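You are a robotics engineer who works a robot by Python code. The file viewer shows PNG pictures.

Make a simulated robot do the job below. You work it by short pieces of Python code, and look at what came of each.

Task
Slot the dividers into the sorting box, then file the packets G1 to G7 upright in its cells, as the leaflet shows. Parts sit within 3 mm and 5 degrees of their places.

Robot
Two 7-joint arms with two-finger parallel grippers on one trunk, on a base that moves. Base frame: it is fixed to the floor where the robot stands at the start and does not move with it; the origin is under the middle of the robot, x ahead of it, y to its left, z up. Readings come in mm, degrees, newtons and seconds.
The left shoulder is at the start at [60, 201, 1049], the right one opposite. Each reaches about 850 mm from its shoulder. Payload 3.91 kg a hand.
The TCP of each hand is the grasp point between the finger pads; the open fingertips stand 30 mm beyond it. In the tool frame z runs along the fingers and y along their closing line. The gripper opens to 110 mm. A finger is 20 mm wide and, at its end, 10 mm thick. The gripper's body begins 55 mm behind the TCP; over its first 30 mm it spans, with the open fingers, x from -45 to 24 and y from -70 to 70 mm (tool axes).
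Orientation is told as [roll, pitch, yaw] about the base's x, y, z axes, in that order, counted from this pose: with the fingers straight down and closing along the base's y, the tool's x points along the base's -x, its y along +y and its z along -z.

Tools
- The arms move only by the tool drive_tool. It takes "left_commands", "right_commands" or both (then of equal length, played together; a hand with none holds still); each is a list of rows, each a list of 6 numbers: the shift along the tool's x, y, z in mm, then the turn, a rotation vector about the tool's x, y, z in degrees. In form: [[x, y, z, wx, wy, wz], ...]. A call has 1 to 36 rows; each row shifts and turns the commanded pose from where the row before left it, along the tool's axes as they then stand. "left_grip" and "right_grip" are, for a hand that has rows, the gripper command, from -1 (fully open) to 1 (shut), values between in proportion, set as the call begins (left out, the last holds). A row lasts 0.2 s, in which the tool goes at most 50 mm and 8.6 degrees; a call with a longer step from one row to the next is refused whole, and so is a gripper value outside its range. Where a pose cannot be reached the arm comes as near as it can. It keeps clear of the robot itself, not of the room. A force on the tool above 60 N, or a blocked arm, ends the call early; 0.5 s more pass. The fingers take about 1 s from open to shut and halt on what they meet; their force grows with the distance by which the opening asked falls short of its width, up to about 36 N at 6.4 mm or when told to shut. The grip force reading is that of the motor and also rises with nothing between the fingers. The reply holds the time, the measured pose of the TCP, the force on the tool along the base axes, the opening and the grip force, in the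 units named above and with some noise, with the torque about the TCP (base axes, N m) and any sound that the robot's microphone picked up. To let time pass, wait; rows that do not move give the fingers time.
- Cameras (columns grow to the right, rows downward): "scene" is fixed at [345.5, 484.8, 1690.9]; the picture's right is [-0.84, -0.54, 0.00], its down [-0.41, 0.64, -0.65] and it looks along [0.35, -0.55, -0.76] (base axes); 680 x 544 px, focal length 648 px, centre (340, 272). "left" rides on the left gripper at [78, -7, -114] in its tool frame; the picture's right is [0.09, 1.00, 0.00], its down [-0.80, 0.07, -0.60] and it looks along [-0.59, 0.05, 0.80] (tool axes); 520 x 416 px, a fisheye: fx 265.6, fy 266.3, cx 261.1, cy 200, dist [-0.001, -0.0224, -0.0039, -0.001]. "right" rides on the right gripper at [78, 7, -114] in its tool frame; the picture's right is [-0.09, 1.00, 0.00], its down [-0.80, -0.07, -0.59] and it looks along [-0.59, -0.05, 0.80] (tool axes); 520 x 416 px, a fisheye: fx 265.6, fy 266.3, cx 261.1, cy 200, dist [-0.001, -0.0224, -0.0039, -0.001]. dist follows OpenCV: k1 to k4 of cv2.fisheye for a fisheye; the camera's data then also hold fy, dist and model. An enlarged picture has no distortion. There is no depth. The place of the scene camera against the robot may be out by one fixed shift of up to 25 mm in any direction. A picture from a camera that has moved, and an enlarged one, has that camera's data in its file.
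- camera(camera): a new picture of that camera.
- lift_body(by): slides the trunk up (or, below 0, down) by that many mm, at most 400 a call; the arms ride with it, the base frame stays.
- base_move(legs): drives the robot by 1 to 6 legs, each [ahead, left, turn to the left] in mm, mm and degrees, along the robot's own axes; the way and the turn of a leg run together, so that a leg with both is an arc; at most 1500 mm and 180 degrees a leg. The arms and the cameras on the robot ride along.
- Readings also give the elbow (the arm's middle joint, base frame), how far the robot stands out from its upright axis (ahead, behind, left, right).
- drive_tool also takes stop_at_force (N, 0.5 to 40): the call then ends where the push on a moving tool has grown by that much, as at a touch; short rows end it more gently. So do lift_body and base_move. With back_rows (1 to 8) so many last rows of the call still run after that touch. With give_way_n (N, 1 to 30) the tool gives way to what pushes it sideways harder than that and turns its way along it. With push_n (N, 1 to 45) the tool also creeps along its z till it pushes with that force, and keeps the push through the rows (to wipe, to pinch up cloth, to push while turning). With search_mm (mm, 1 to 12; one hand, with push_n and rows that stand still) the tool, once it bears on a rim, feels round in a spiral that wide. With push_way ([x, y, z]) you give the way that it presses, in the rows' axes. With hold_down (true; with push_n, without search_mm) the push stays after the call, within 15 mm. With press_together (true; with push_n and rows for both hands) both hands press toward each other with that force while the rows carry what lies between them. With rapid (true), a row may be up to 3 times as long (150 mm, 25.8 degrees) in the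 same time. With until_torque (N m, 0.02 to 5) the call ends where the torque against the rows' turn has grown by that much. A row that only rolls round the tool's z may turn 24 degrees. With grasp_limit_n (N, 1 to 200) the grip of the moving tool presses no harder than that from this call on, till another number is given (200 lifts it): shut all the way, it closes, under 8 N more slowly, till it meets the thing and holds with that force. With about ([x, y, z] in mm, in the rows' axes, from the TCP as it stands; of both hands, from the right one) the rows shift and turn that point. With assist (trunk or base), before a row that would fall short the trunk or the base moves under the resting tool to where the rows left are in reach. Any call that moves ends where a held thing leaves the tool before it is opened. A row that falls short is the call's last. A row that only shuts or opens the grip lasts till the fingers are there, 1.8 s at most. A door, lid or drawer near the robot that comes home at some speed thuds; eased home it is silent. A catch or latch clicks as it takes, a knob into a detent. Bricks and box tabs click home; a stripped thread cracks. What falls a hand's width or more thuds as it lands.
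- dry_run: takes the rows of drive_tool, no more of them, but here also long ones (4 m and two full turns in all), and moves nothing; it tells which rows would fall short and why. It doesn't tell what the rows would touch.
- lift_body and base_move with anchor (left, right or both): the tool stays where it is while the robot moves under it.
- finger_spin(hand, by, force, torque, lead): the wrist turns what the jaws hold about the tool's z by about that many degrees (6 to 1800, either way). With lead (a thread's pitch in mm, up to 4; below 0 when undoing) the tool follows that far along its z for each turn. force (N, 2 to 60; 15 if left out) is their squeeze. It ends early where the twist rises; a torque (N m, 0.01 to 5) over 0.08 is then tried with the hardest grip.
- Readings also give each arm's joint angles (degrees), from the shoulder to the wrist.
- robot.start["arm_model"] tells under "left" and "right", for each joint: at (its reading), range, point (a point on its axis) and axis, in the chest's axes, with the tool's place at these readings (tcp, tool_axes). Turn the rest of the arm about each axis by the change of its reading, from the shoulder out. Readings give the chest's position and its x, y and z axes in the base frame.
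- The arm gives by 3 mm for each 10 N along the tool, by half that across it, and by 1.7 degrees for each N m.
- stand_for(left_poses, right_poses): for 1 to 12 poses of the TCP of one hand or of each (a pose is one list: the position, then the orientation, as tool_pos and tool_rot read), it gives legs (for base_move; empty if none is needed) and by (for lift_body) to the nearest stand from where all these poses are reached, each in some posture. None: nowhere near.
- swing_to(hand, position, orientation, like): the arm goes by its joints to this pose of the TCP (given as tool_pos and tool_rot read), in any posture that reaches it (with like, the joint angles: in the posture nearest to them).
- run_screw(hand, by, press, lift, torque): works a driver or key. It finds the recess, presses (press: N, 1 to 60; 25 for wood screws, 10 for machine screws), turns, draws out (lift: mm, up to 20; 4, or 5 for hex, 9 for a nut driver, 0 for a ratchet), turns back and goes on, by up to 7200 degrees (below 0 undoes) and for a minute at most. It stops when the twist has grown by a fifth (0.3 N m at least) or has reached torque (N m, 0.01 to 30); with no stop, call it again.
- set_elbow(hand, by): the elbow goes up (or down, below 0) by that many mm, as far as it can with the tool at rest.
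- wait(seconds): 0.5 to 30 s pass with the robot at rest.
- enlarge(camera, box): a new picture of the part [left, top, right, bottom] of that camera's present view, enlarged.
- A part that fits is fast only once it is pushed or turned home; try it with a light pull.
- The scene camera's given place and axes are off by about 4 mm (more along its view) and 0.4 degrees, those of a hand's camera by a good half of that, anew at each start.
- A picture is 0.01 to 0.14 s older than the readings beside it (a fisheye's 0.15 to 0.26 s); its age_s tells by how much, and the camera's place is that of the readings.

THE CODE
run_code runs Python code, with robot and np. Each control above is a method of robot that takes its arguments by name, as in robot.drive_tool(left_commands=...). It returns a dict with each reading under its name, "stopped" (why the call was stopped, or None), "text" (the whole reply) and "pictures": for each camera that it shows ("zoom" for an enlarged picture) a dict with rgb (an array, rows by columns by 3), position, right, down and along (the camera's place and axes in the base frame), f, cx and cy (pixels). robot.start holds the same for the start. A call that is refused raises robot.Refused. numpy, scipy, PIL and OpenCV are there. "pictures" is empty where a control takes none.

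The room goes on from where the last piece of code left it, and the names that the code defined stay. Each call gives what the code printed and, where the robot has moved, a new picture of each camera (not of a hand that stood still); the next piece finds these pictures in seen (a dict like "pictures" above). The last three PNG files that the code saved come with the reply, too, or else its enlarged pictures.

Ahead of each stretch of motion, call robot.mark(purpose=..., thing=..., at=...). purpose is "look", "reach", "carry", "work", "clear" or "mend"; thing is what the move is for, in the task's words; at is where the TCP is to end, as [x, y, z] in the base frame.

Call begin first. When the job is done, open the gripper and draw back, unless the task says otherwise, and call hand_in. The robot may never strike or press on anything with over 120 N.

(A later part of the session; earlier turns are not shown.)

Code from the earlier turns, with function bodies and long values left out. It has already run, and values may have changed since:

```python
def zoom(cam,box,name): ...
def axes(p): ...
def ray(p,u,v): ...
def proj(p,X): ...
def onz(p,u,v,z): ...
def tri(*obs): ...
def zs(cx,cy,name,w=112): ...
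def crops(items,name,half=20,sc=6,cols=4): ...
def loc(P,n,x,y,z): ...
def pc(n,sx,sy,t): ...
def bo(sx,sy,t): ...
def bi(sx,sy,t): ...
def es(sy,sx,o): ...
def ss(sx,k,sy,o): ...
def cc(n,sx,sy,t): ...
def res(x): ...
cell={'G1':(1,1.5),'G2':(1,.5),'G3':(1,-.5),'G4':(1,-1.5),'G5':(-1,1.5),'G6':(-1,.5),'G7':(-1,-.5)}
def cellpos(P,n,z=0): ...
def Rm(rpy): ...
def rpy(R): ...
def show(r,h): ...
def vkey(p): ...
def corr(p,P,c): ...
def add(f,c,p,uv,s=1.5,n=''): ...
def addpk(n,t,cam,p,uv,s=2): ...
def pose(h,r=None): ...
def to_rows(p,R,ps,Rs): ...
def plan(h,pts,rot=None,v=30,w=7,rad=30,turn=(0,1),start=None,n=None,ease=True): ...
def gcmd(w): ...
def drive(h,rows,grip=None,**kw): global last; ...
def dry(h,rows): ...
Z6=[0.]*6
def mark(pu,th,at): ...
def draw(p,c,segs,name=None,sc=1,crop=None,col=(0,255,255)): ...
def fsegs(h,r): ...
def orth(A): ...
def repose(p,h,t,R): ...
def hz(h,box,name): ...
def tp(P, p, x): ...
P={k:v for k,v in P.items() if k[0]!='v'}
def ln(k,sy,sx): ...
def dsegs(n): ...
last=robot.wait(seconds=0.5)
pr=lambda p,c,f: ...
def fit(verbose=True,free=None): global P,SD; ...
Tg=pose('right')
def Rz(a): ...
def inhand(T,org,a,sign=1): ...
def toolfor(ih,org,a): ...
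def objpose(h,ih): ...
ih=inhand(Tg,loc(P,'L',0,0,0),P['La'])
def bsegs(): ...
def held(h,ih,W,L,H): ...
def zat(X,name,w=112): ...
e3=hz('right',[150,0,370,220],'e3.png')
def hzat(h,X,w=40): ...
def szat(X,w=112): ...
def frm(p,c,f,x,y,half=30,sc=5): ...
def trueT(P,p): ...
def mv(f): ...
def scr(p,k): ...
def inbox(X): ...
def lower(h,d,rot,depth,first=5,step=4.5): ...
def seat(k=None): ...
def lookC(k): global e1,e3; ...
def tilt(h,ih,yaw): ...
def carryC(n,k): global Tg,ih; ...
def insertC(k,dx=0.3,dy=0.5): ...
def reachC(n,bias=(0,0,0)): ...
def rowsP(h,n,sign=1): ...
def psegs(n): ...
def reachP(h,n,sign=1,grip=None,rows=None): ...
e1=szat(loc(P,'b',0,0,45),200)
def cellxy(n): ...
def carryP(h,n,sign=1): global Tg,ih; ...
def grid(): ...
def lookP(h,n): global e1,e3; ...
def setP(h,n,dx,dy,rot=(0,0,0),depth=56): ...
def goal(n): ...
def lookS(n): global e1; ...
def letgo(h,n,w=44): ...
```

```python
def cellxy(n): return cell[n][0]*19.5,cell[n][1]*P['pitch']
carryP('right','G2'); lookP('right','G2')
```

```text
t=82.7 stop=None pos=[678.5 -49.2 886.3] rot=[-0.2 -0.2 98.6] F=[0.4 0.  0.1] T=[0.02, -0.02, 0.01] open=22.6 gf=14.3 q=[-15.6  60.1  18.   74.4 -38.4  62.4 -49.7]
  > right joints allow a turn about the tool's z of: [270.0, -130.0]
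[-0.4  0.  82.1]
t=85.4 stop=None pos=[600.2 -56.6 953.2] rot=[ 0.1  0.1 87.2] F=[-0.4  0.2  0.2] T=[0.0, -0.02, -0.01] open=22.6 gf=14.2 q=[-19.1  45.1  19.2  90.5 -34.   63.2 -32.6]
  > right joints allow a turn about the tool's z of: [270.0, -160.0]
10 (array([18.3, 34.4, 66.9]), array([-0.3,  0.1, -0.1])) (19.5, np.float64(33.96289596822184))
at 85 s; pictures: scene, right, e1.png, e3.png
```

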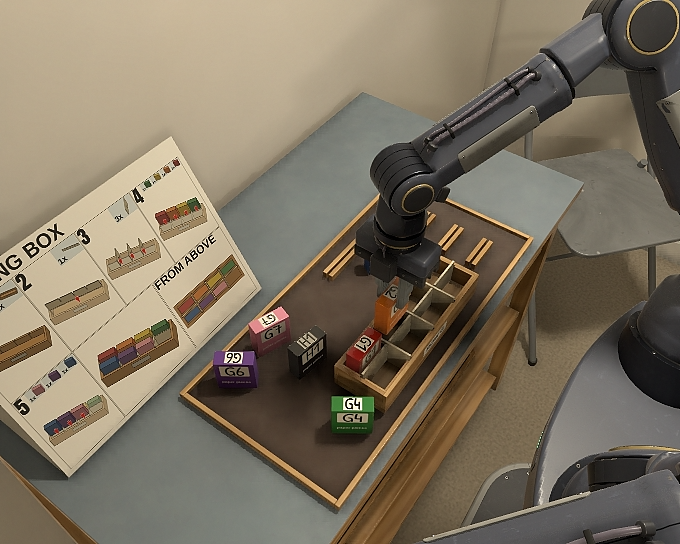

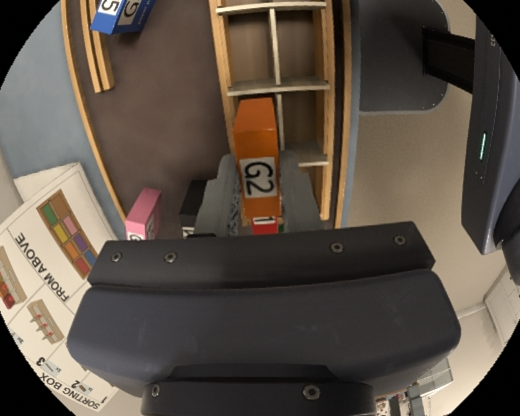

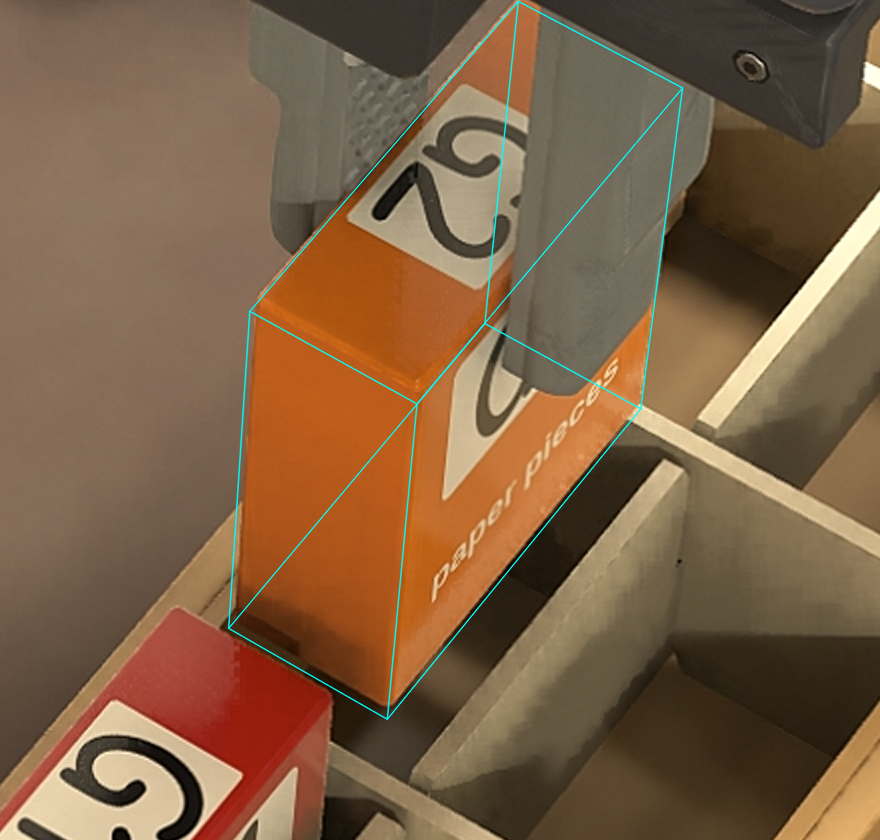

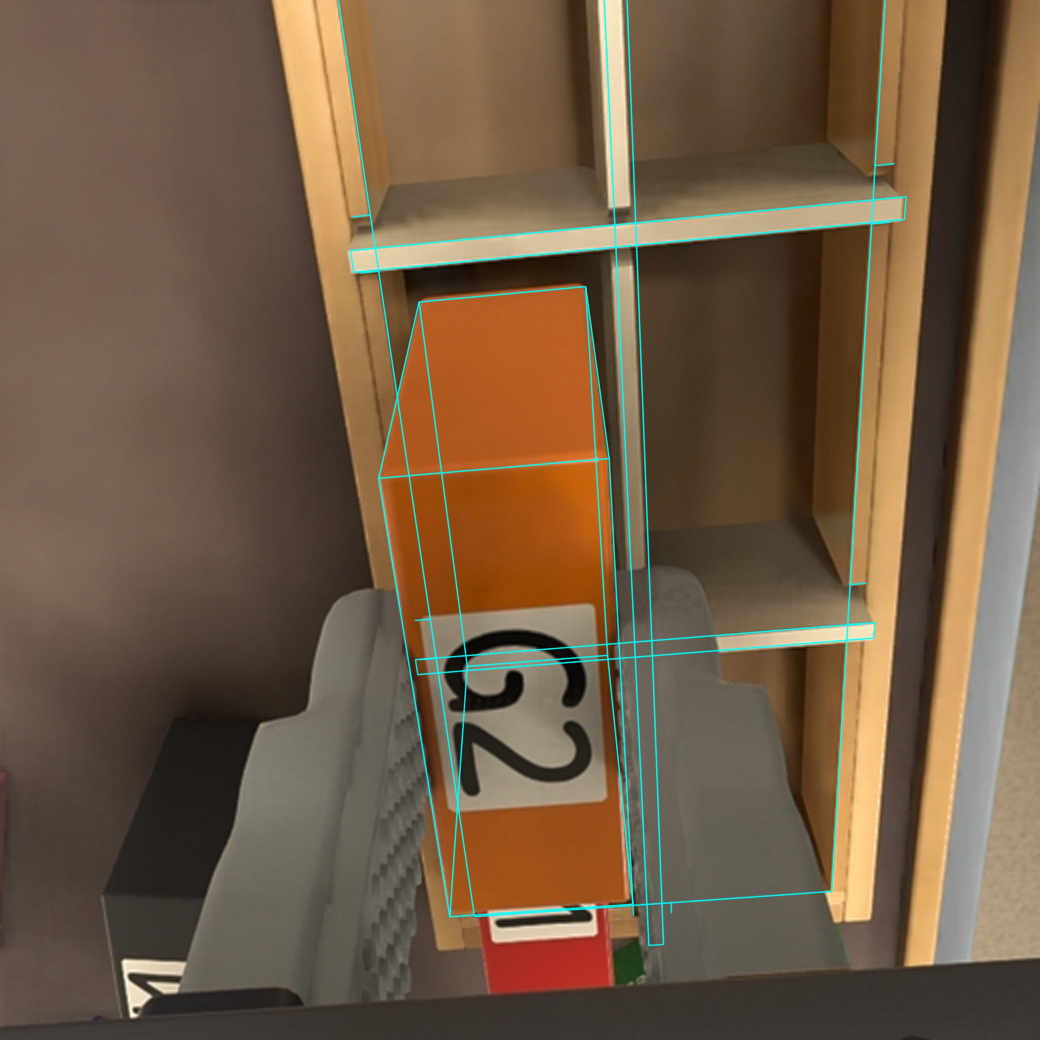

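```python
setP('right','G2',0.7,0.3,depth=57)
```

```text
t=88.5 stop=stopped in row 12 (right hand): the force on the tool changed by as much as was asked; the commanded pose now lies on the row's line, as far along as the tool got pos=[601.9 -55.2 898.5] rot=[ 0.1  0.1 87.2] F=[ 0.1  0.2 -0.3] T=[-0.01, 0.01, -0.01] open=22.6 gf=13.7 q=[-18.7  50.3  16.6  92.4 -37.   56.  -30.7]
  > right joints allow a turn about the tool's z of: [270.0, -160.0]
  > stopped in row 12 (right hand): the force on the tool changed by as much as was asked; the commanded pose now lies on the row's line, as far along as the tool got
(array([20. , 35.9, 12.2]), array([-0.3,  0.1, -0.1])) (19.5, np.float64(33.96289596822184))
at 89 s; pictures: scene, right, e1.png
```

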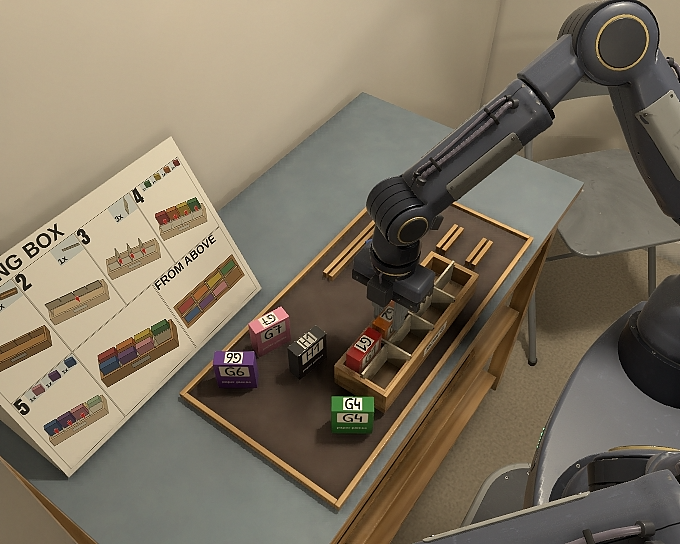

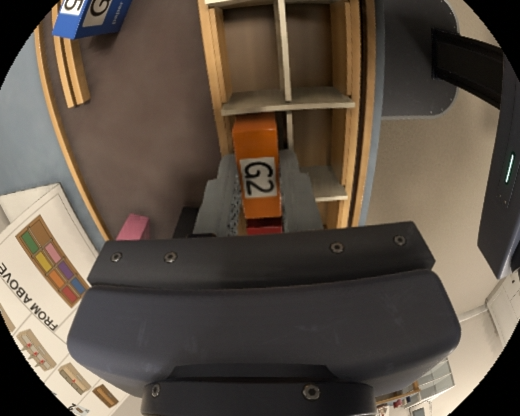

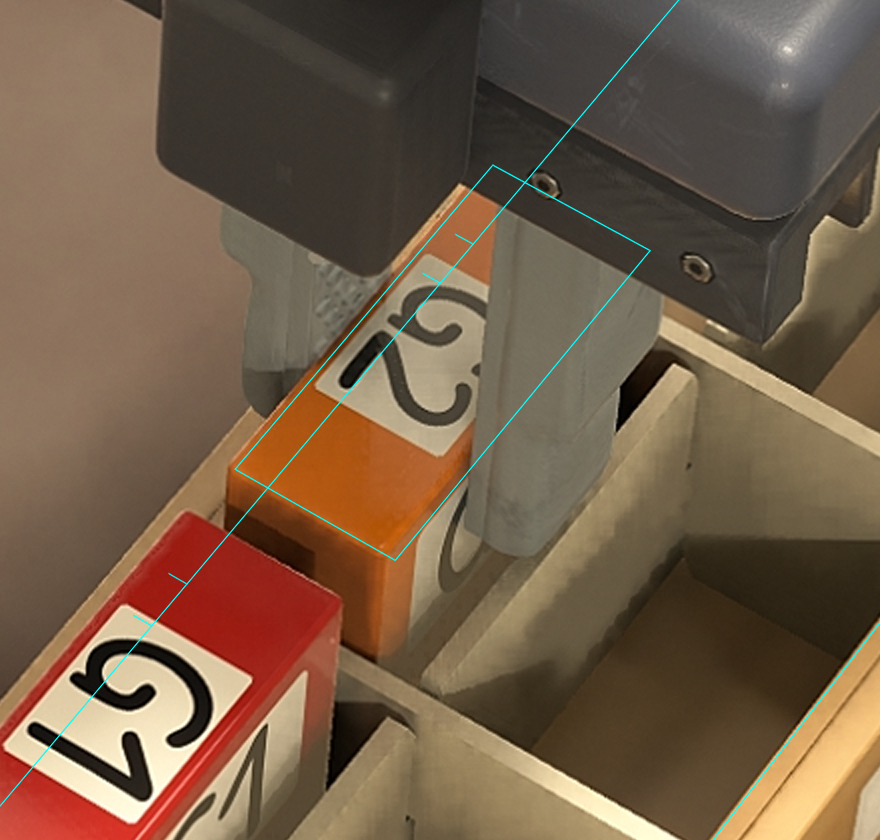

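```python
letgo('right','G2'); g=reachP('right','G3'); lookS('G2')
```

```text
t=89.3 stop=None pos=[602.3 -56.5 900.4] rot=[-0.1 -0.1 87.2] F=[-0.3 -0.8 -0.4] T=[0.0, 0.0, -0.03] open=44.0 gf=0.2 q=[-18.6  50.1  16.5  92.7 -37.2  55.4 -30.6]
  > right joints allow a turn about the tool's z of: [270.0, -160.0]
t=92.6 stop=None pos=[ 714.1 -279.5  884.9] rot=[ 0.3  0.2 72.9] F=[-0.2  0.2  0. ] T=[0.01, 0.01, 0.0] open=44.0 gf=0.0 q=[  5.5  48.2  10.9  78.9 -33.5  59.1 -52.1]
  > right joints allow a turn about the tool's z of: [280.0, -130.0]
[ 714.3 -280.   885.2]
in tool [ 0.1 -0.7 80.7]
at 93 s; pictures: scene, right, g.png, e1.png
```

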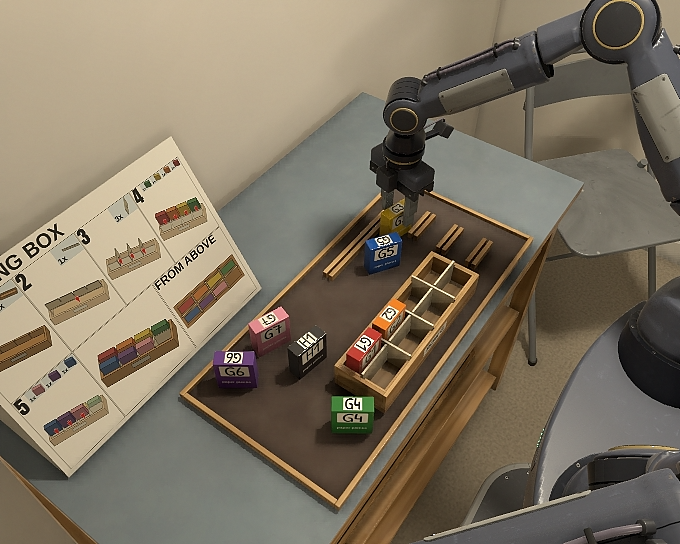

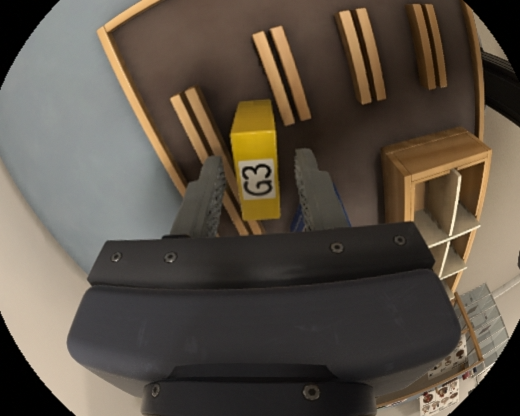

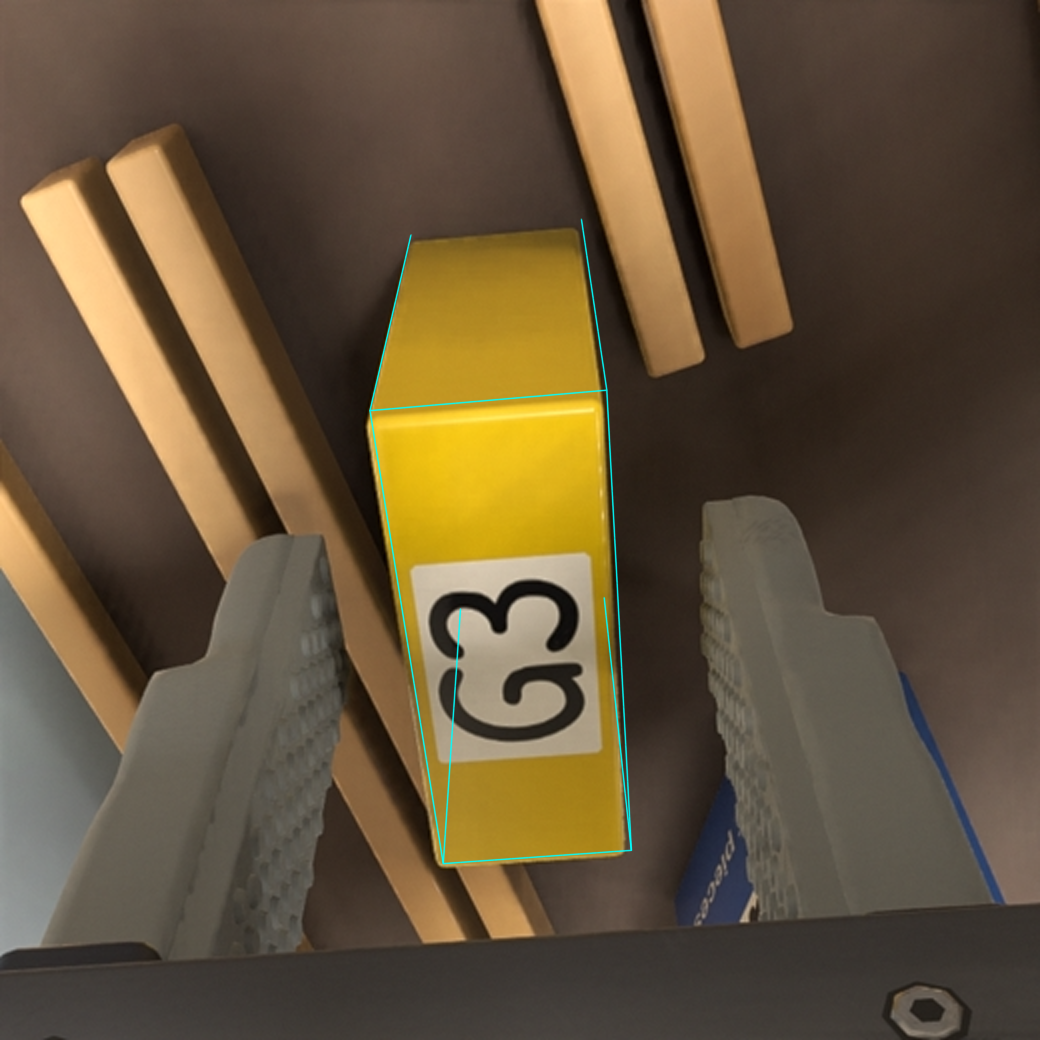

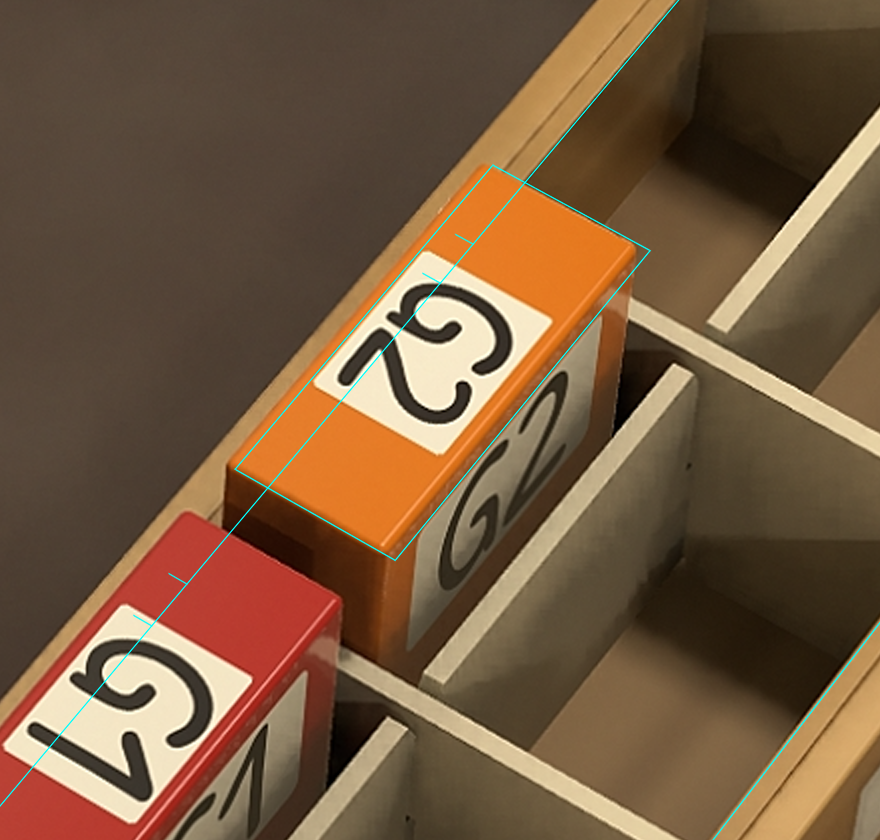

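```python
def nudge(n,dx,dy):
    q=loc(P,n,dx,dy,0); P[n+'x'],P[n+'y']=q[0],q[1]
nudge('G3',0.4,0.9)
def cellxy(n): return cell[n][0]*19.5-0.8,cell[n][1]*P['pitch']
carryP('right','G3'); lookP('right','G3')
```

```text
t=94.7 stop=None pos=[ 712.5 -279.5  883.7] rot=[ 0.3 -0.1 73.1] F=[-0.2  1.2 -0.1] T=[0.06, -0.05, 0.0] open=22.9 gf=14.3 q=[  5.5  48.2  10.9  79.  -33.4  58.9 -52.1]
  > right joints allow a turn about the tool's z of: [280.0, -130.0]
[-0.6  0.  80.1]
t=98.4 stop=None pos=[ 600.7 -125.2  947.1] rot=[ 0.   0.  87.1] F=[0.  0.2 0.4] T=[0.03, -0.04, 0.01] open=22.9 gf=13.9 q=[-11.2  38.8  18.6  97.8 -34.6  59.7 -38.7]
  > right joints allow a turn about the tool's z of: [290.0, -150.0]
15 (array([ 22.2, -33.8,  62.8]), array([-0.1,  0. , -0.2])) (18.7, np.float64(-33.96289596822184))
at 98 s; pictures: scene, right, e1.png, e3.png
```

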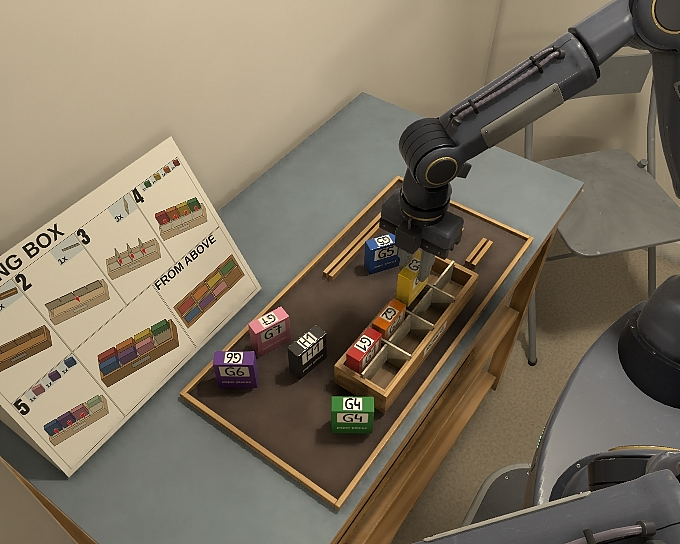

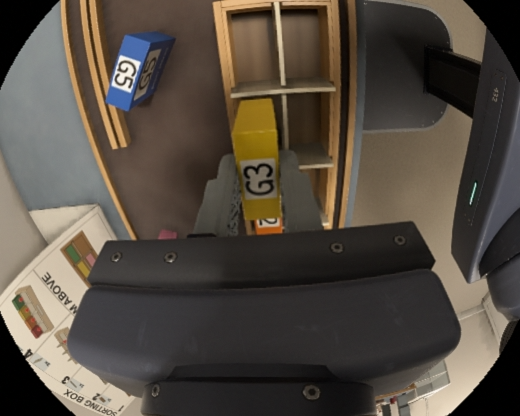

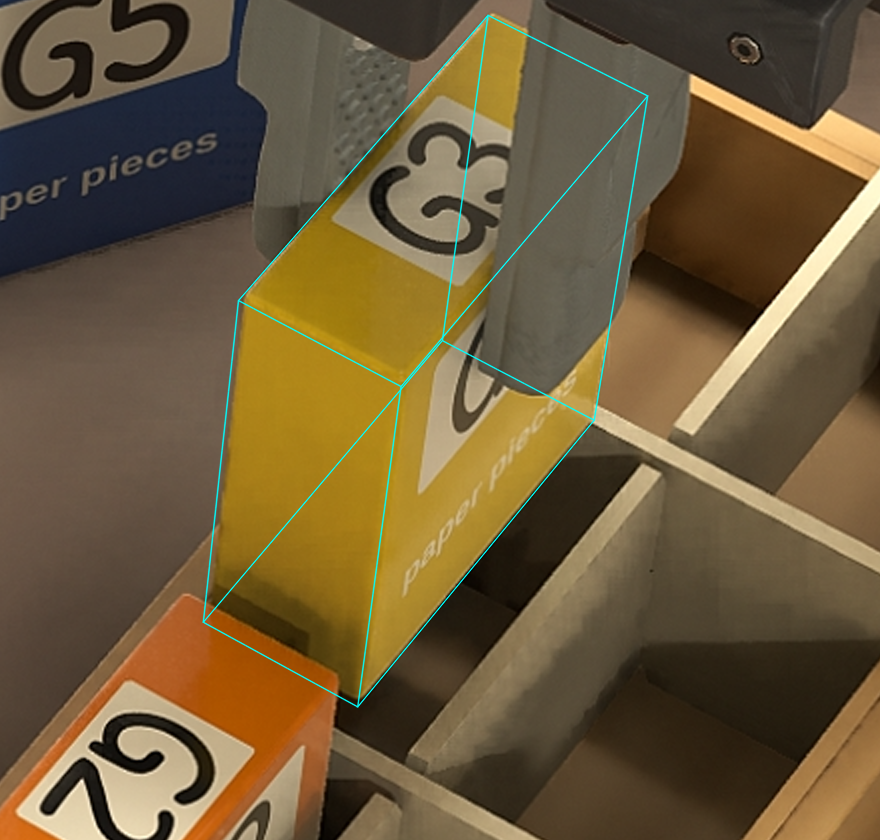

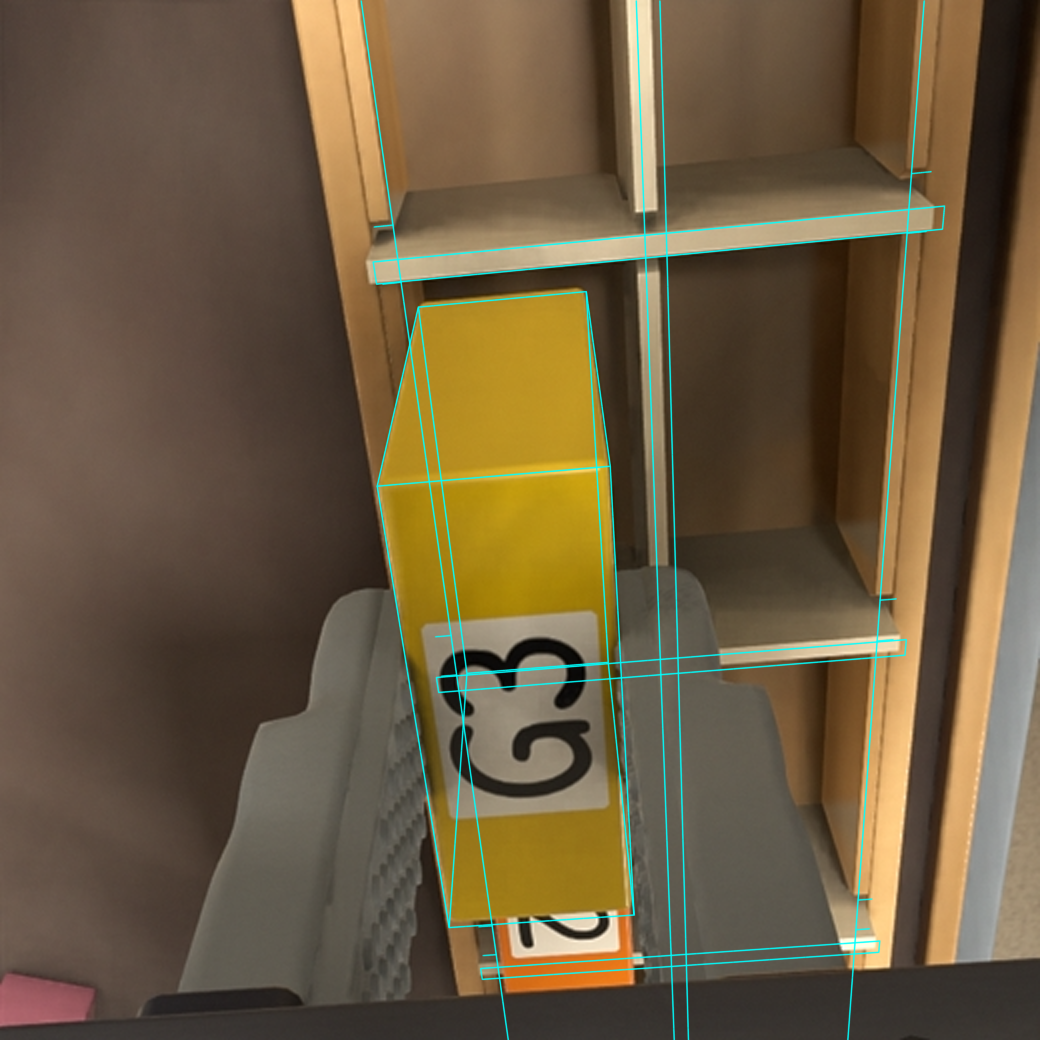

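```python
setP('right','G3',-2.3,0.2,depth=55)
```

```text
t=101.4 stop=stopped in row 11 (right hand): the force on the tool changed by as much as was asked; the commanded pose now lies on the row's line, as far along as the tool got pos=[ 596.1 -124.9  898.6] rot=[ 0.   0.  87.1] F=[-0.2  0.   0. ] T=[0.02, 0.02, 0.02] open=22.9 gf=14.2 q=[-11.   43.6  15.9 100.5 -38.   52.3 -36. ]
  > right joints allow a turn about the tool's z of: [290.0, -150.0]
  > stopped in row 11 (right hand): the force on the tool changed by as much as was asked; the commanded pose now lies on the row's line, as far along as the tool got
(array([ 17.6, -33.7,  14.3]), array([-0.1,  0. , -0.2])) (18.7, np.float64(-33.96289596822184))
at 101 s; pictures: scene, right, e1.png
```

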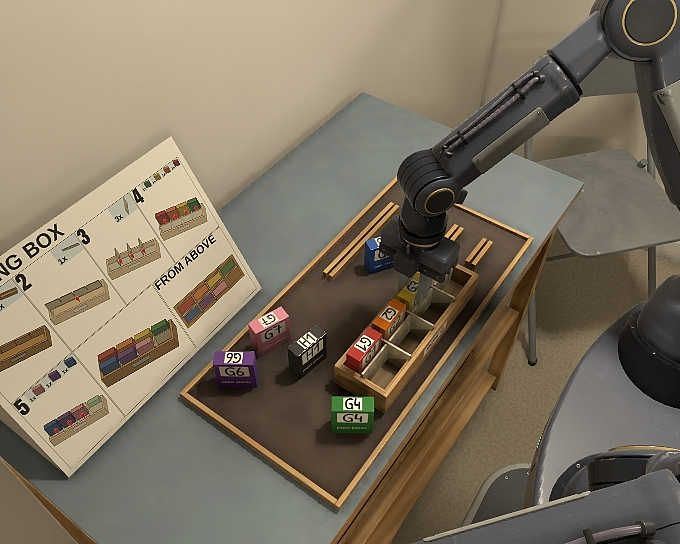

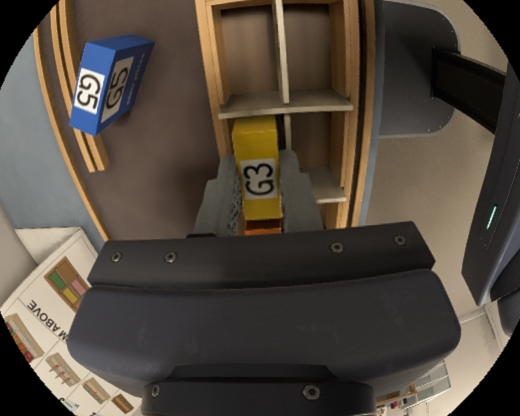

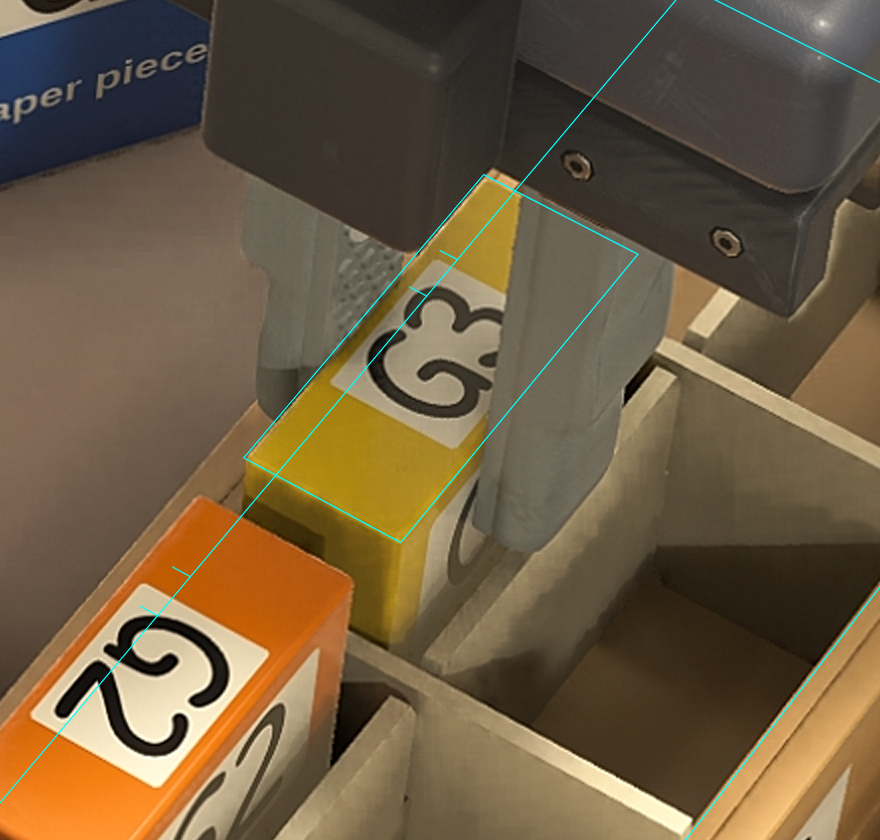

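```python
letgo('right','G3'); g=reachP('right','G4'); lookS('G3')
```

```text
t=101.9 stop=None pos=[ 598.  -124.4  897.2] rot=[ 0.   0.  87.1] F=[0.5 0.4 0.2] T=[-0.01, 0.0, 0.0] open=44.1 gf=0.1 q=[-11.   43.7  15.8 100.4 -38.   52.3 -36. ]
  > right joints allow a turn about the tool's z of: [290.0, -150.0]
t=105.0 stop=None pos=[569.8  99.2 886.7] rot=[-0.3  0.1 32.1] F=[0.5 1.1 1. ] T=[0.01, -0.05, -0.02] open=44.1 gf=0.1 q=[-41.9  64.5   6.5  74.3 -23.6  58.6  28.7]
  > right joints allow a turn about the tool's z of: [190.0, -220.0]
[571.4  98.7 885.2]
in tool [-1.2 -0.8 82.5]
at 105 s; pictures: scene, right, g.png, e1.png
```

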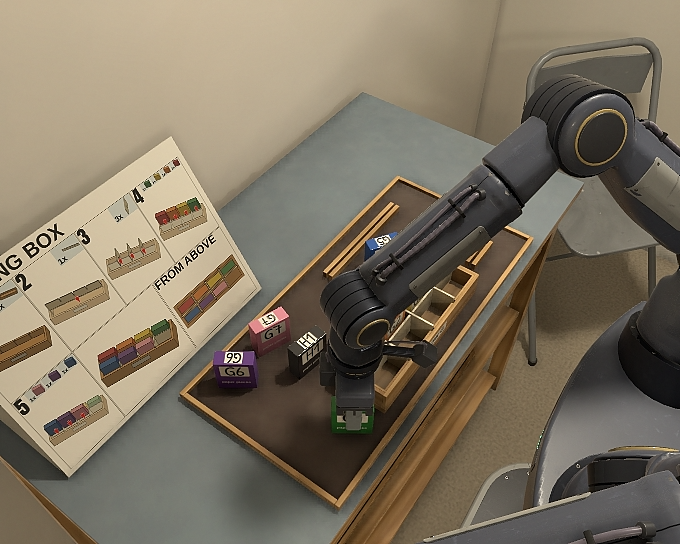

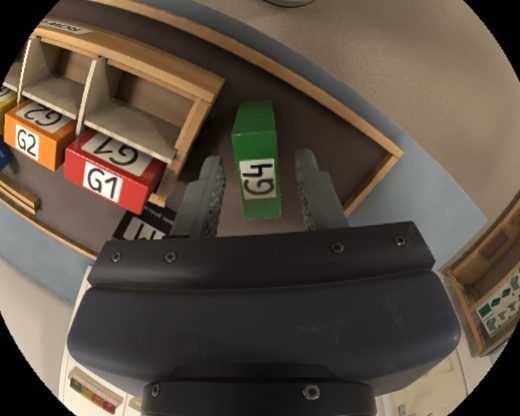

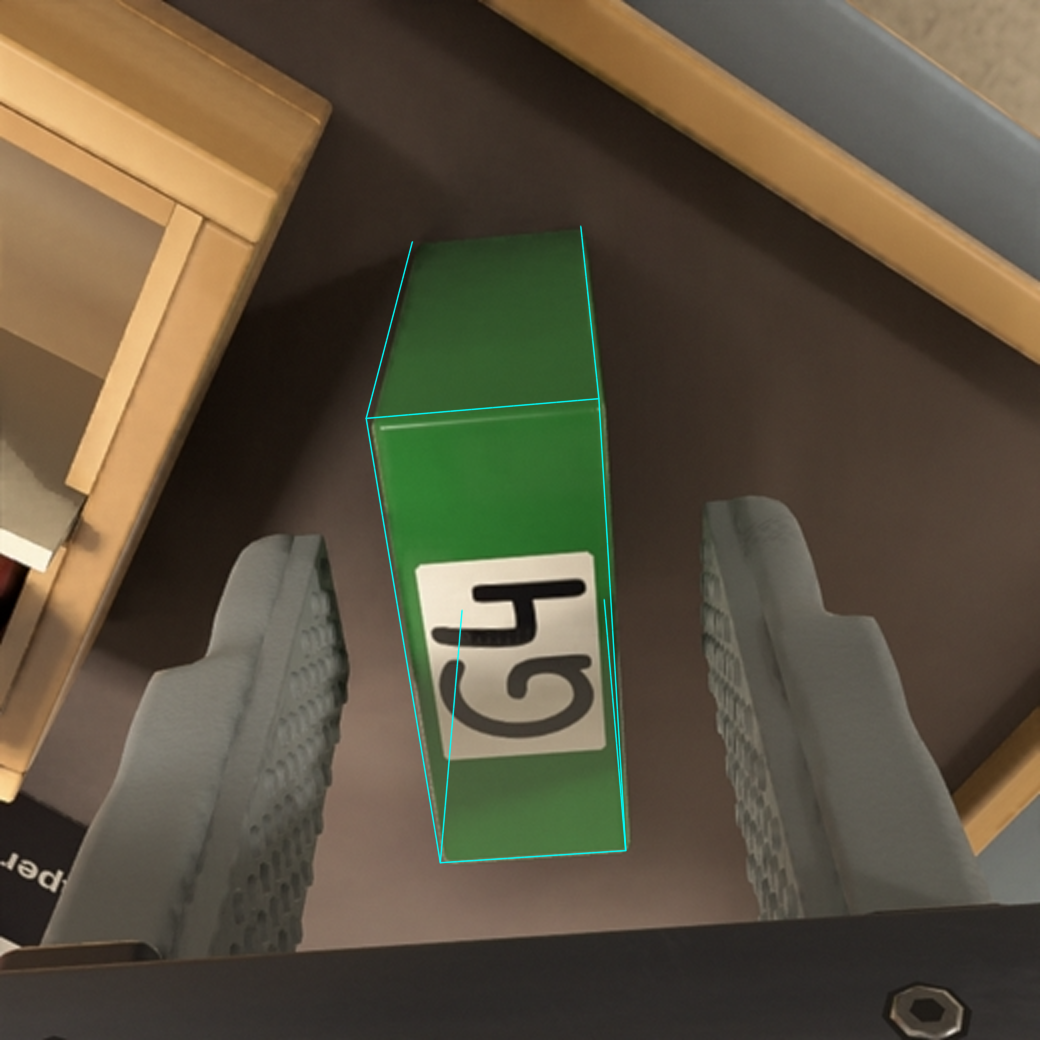

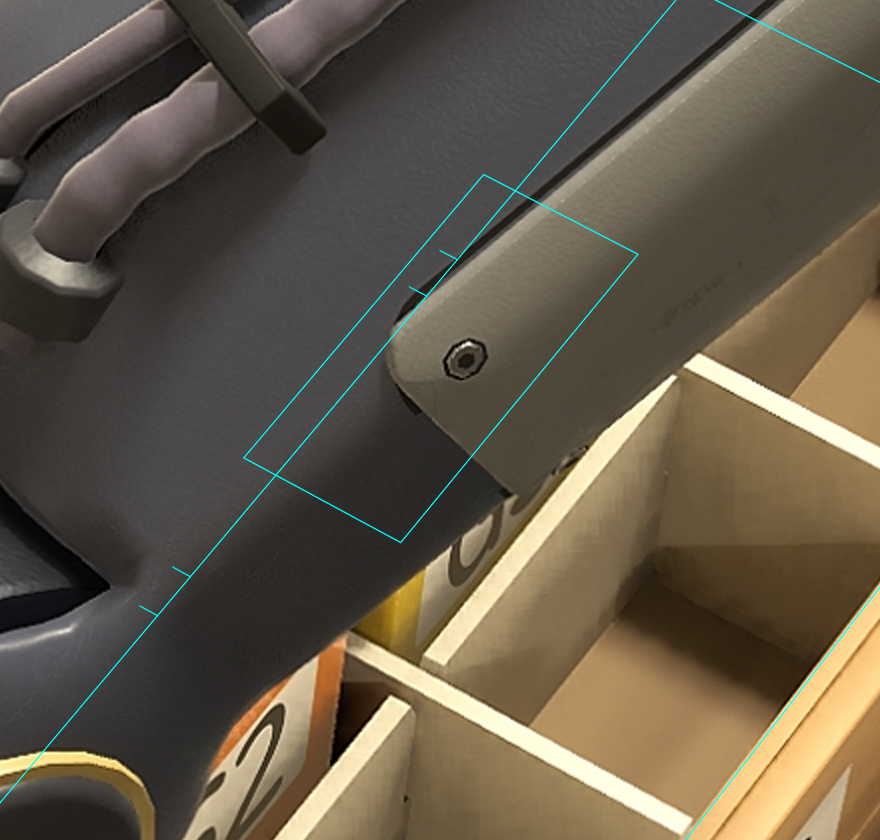

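```python
def cellxy(n): return cell[n][0]*19.5-0.3,cell[n][1]*P['pitch']
carryP('right','G4'); lookP('right','G4')
```

```text
t=106.7 stop=None pos=[570.9  98.9 886.6] rot=[-0.4  0.  32.1] F=[ 0.6  0.2 -0.5] T=[0.01, 0.0, 0.01] open=23.0 gf=13.4 q=[-42.   64.5   6.4  74.1 -23.7  58.6  28.7]
  > right joints allow a turn about the tool's z of: [190.0, -220.0]
[-0.7  0.  82.5]
t=111.4 stop=None pos=[ 596.  -195.7  950. ] rot=[ 0.  -0.4 87.2] F=[-0.8  0.8  0. ] T=[-0.01, 0.0, -0.05] open=23.0 gf=13.4 q=[ -4.4  31.7  15.6 103.3 -32.6  57.1 -48.1]
  > right joints allow a turn about the tool's z of: [300.0, -140.0]
20 (array([  20.9, -103.7,   63.4]), array([ 0.4,  0. , -0.1])) (19.2, np.float64(-101.88868790466552))
at 111 s; pictures: scene, right, e1.png, e3.png
```

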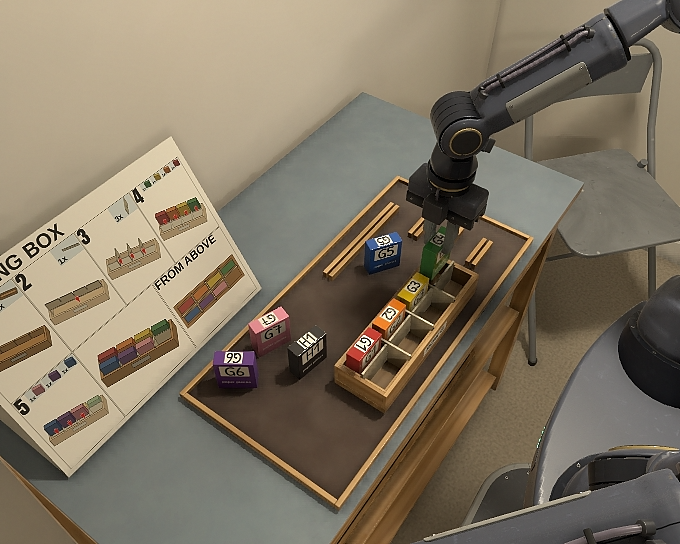

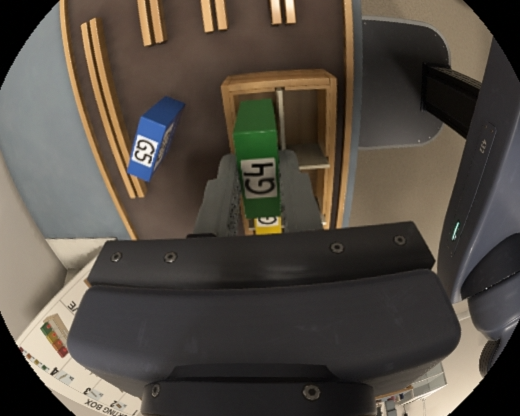

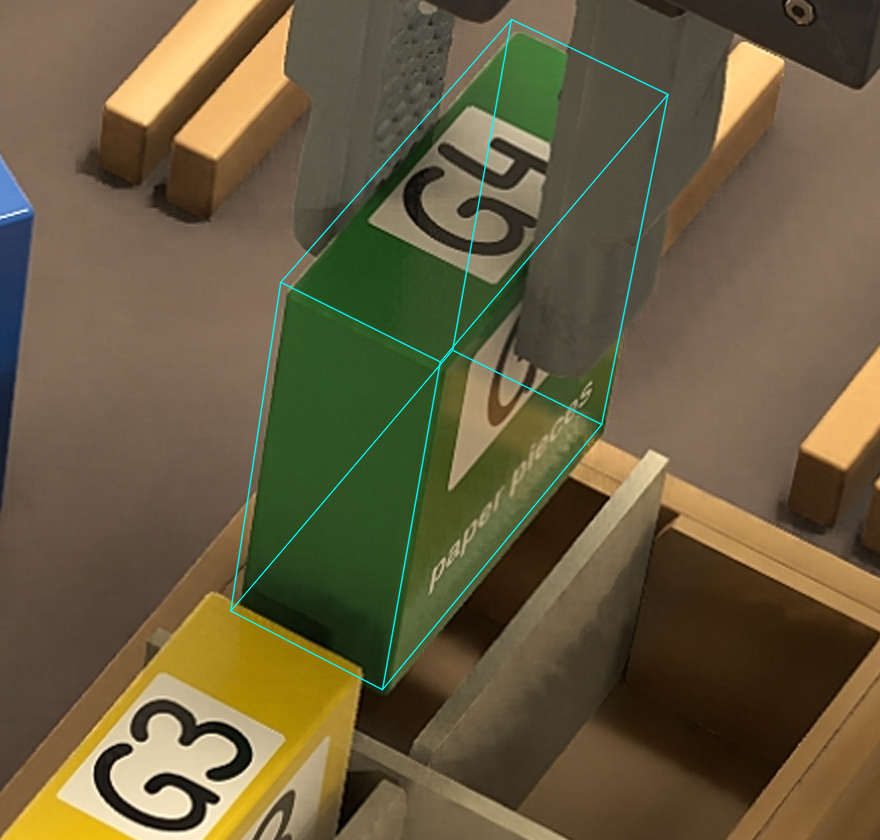

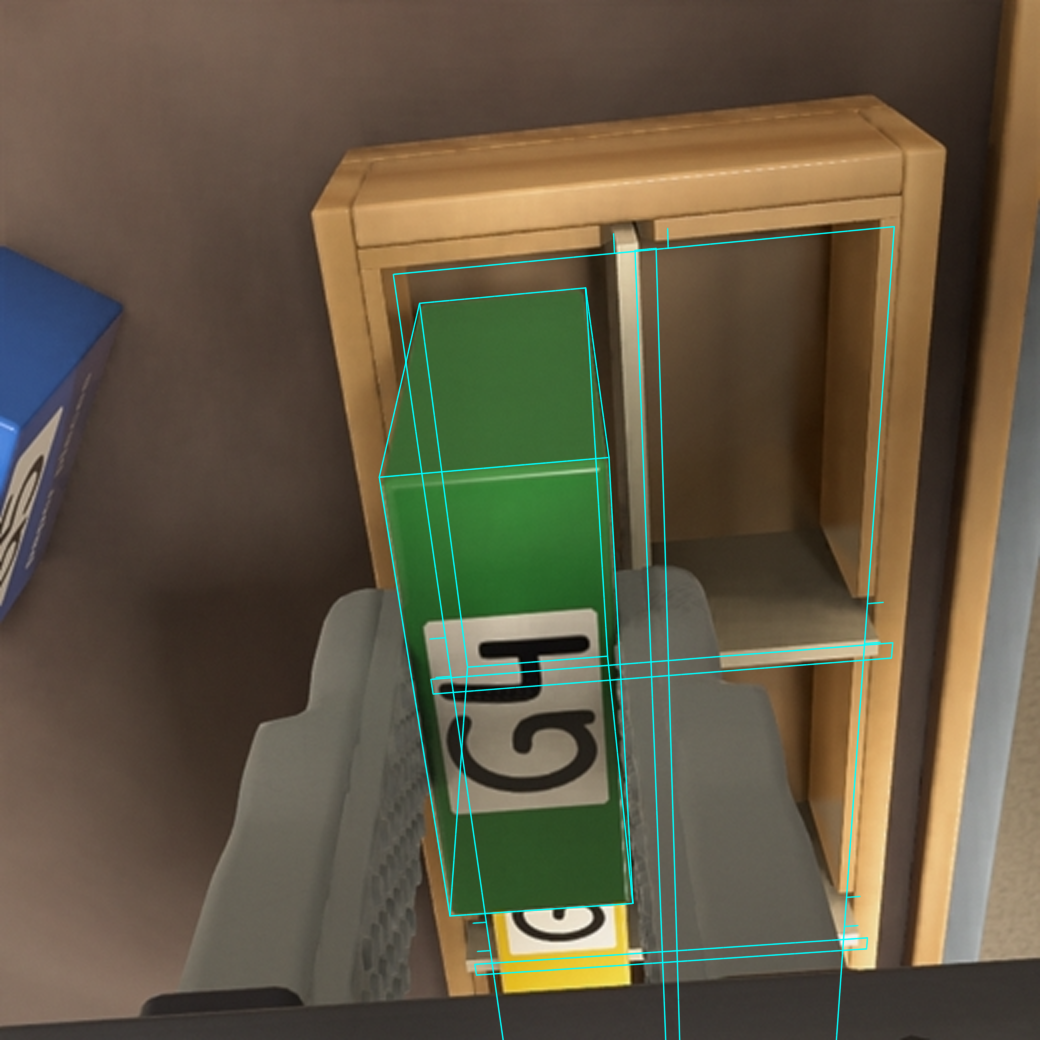

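```python
setP('right','G4',0.3,0.9,depth=54)
```

```text
t=114.3 stop=stopped in row 11 (right hand): the force on the tool changed by as much as was asked; the commanded pose now lies on the row's line, as far along as the tool got pos=[ 594.  -191.5  900.7] rot=[ 0.  -0.3 87.2] F=[-0.5 -0.1  0. ] T=[-0.02, 0.03, 0.0] open=23.0 gf=13.1 q=[ -4.4  37.3  12.9 105.5 -36.4  49.6 -45.1]
  > right joints allow a turn about the tool's z of: [300.0, -140.0]
  > stopped in row 11 (right hand): the force on the tool changed by as much as was asked; the commanded pose now lies on the row's line, as far along as the tool got
(array([ 18.7, -99.8,  14.1]), array([ 0.3,  0. , -0.1])) (19.2, np.float64(-101.88868790466552))
at 114 s; pictures: scene, right, e1.png
```

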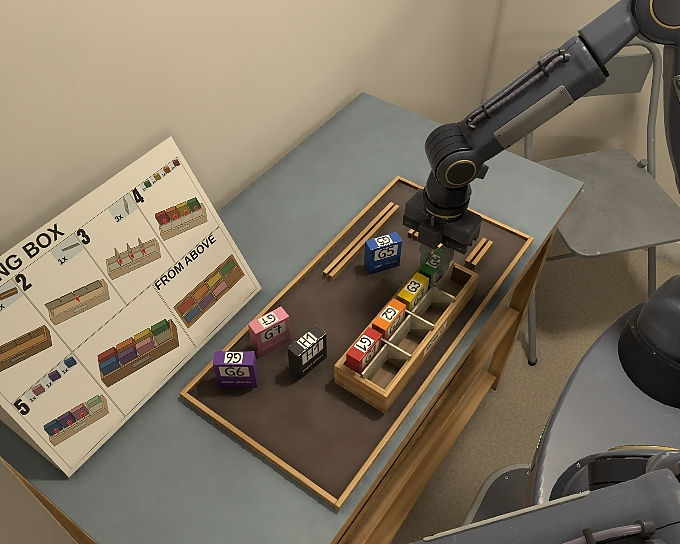

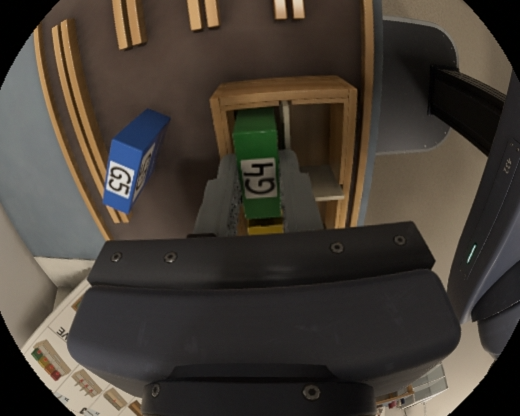

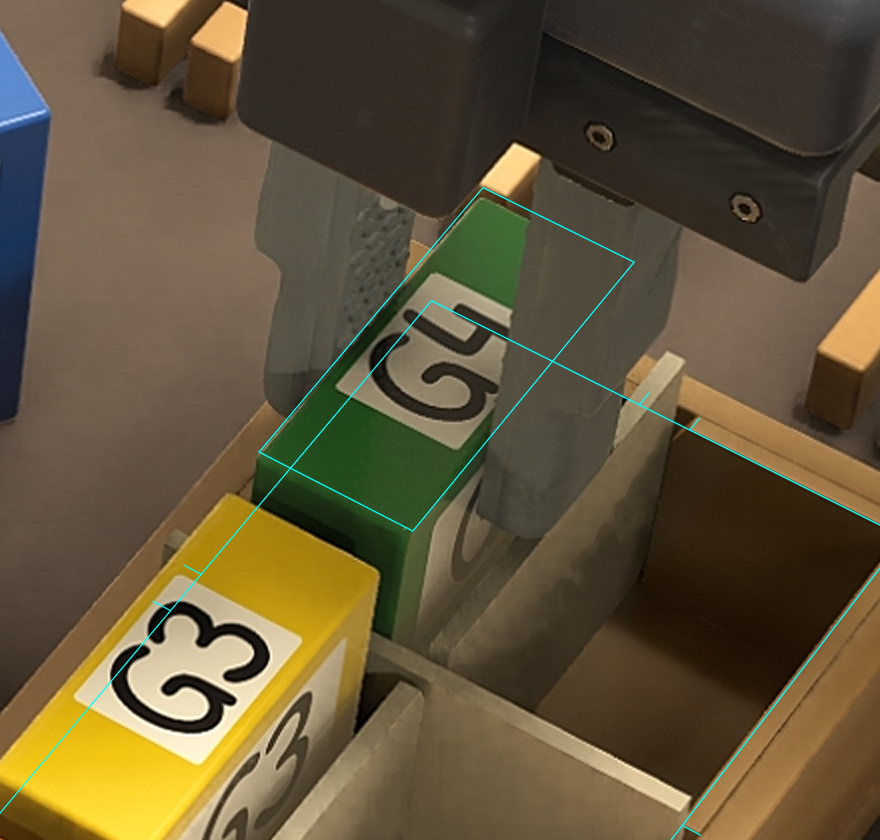

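```python
letgo('right','G4'); g=reachP('right','G5')
q=corr(g,P,'r')
for uv in [(825,612),(815,560),(800,520),(703,505),(207,660),(222,600),(240,555),(322,537)]:
    o,d=ray(q,uv[0]/2,uv[1]/2); o=g['R'].T@(o-g['t']); d=g['R'].T@d; print(uv,o+d*(10-o[0])/d[0])
e1=szat(loc(P,'b',0,0,55),200); draw(e1,'s',sum([goal(n) for n in('G1','G2','G3','G4')],[]),'e1.png',2)
```

```text
t=115.1 stop=None pos=[ 593.6 -191.4  899.5] rot=[ 0.1 -0.3 87.2] F=[ 0.5 -0.2 -0.2] T=[-0.01, 0.03, 0.0] open=44.0 gf=0.1 q=[ -4.4  37.4  12.9 105.5 -36.4  49.6 -45.1]
  > right joints allow a turn about the tool's z of: [300.0, -140.0]
t=117.4 stop=None pos=[ 696.3 -199.2  886. ] rot=[-0.3  0.2 54.7] F=[-0.3  0.   0.1] T=[-0.01, 0.02, -0.03] open=44.0 gf=0.0 q=[ -6.5  49.4   5.8  82.2 -29.8  56.1 -25.7]
  > right joints allow a turn about the tool's z of: [250.0, -160.0]
[ 694.7 -197.3  885.2]
in tool [-0.9  2.8 81.8]
(825, 612) [10.  31.8  3.9]
(815, 560) [10.  32.7 14.8]
(800, 520) [10.  32.7 24.4]
(703, 505) [10.  22.4 30.2]
(207, 660) [ 10.  -31.3   3.8]
(222, 600) [ 10.  -32.   16.4]
(240, 555) [ 10.  -31.8  27. ]
(322, 537) [ 10.  -22.5  29.9]
at 117 s; pictures: scene, right, g.png, e1.png
```

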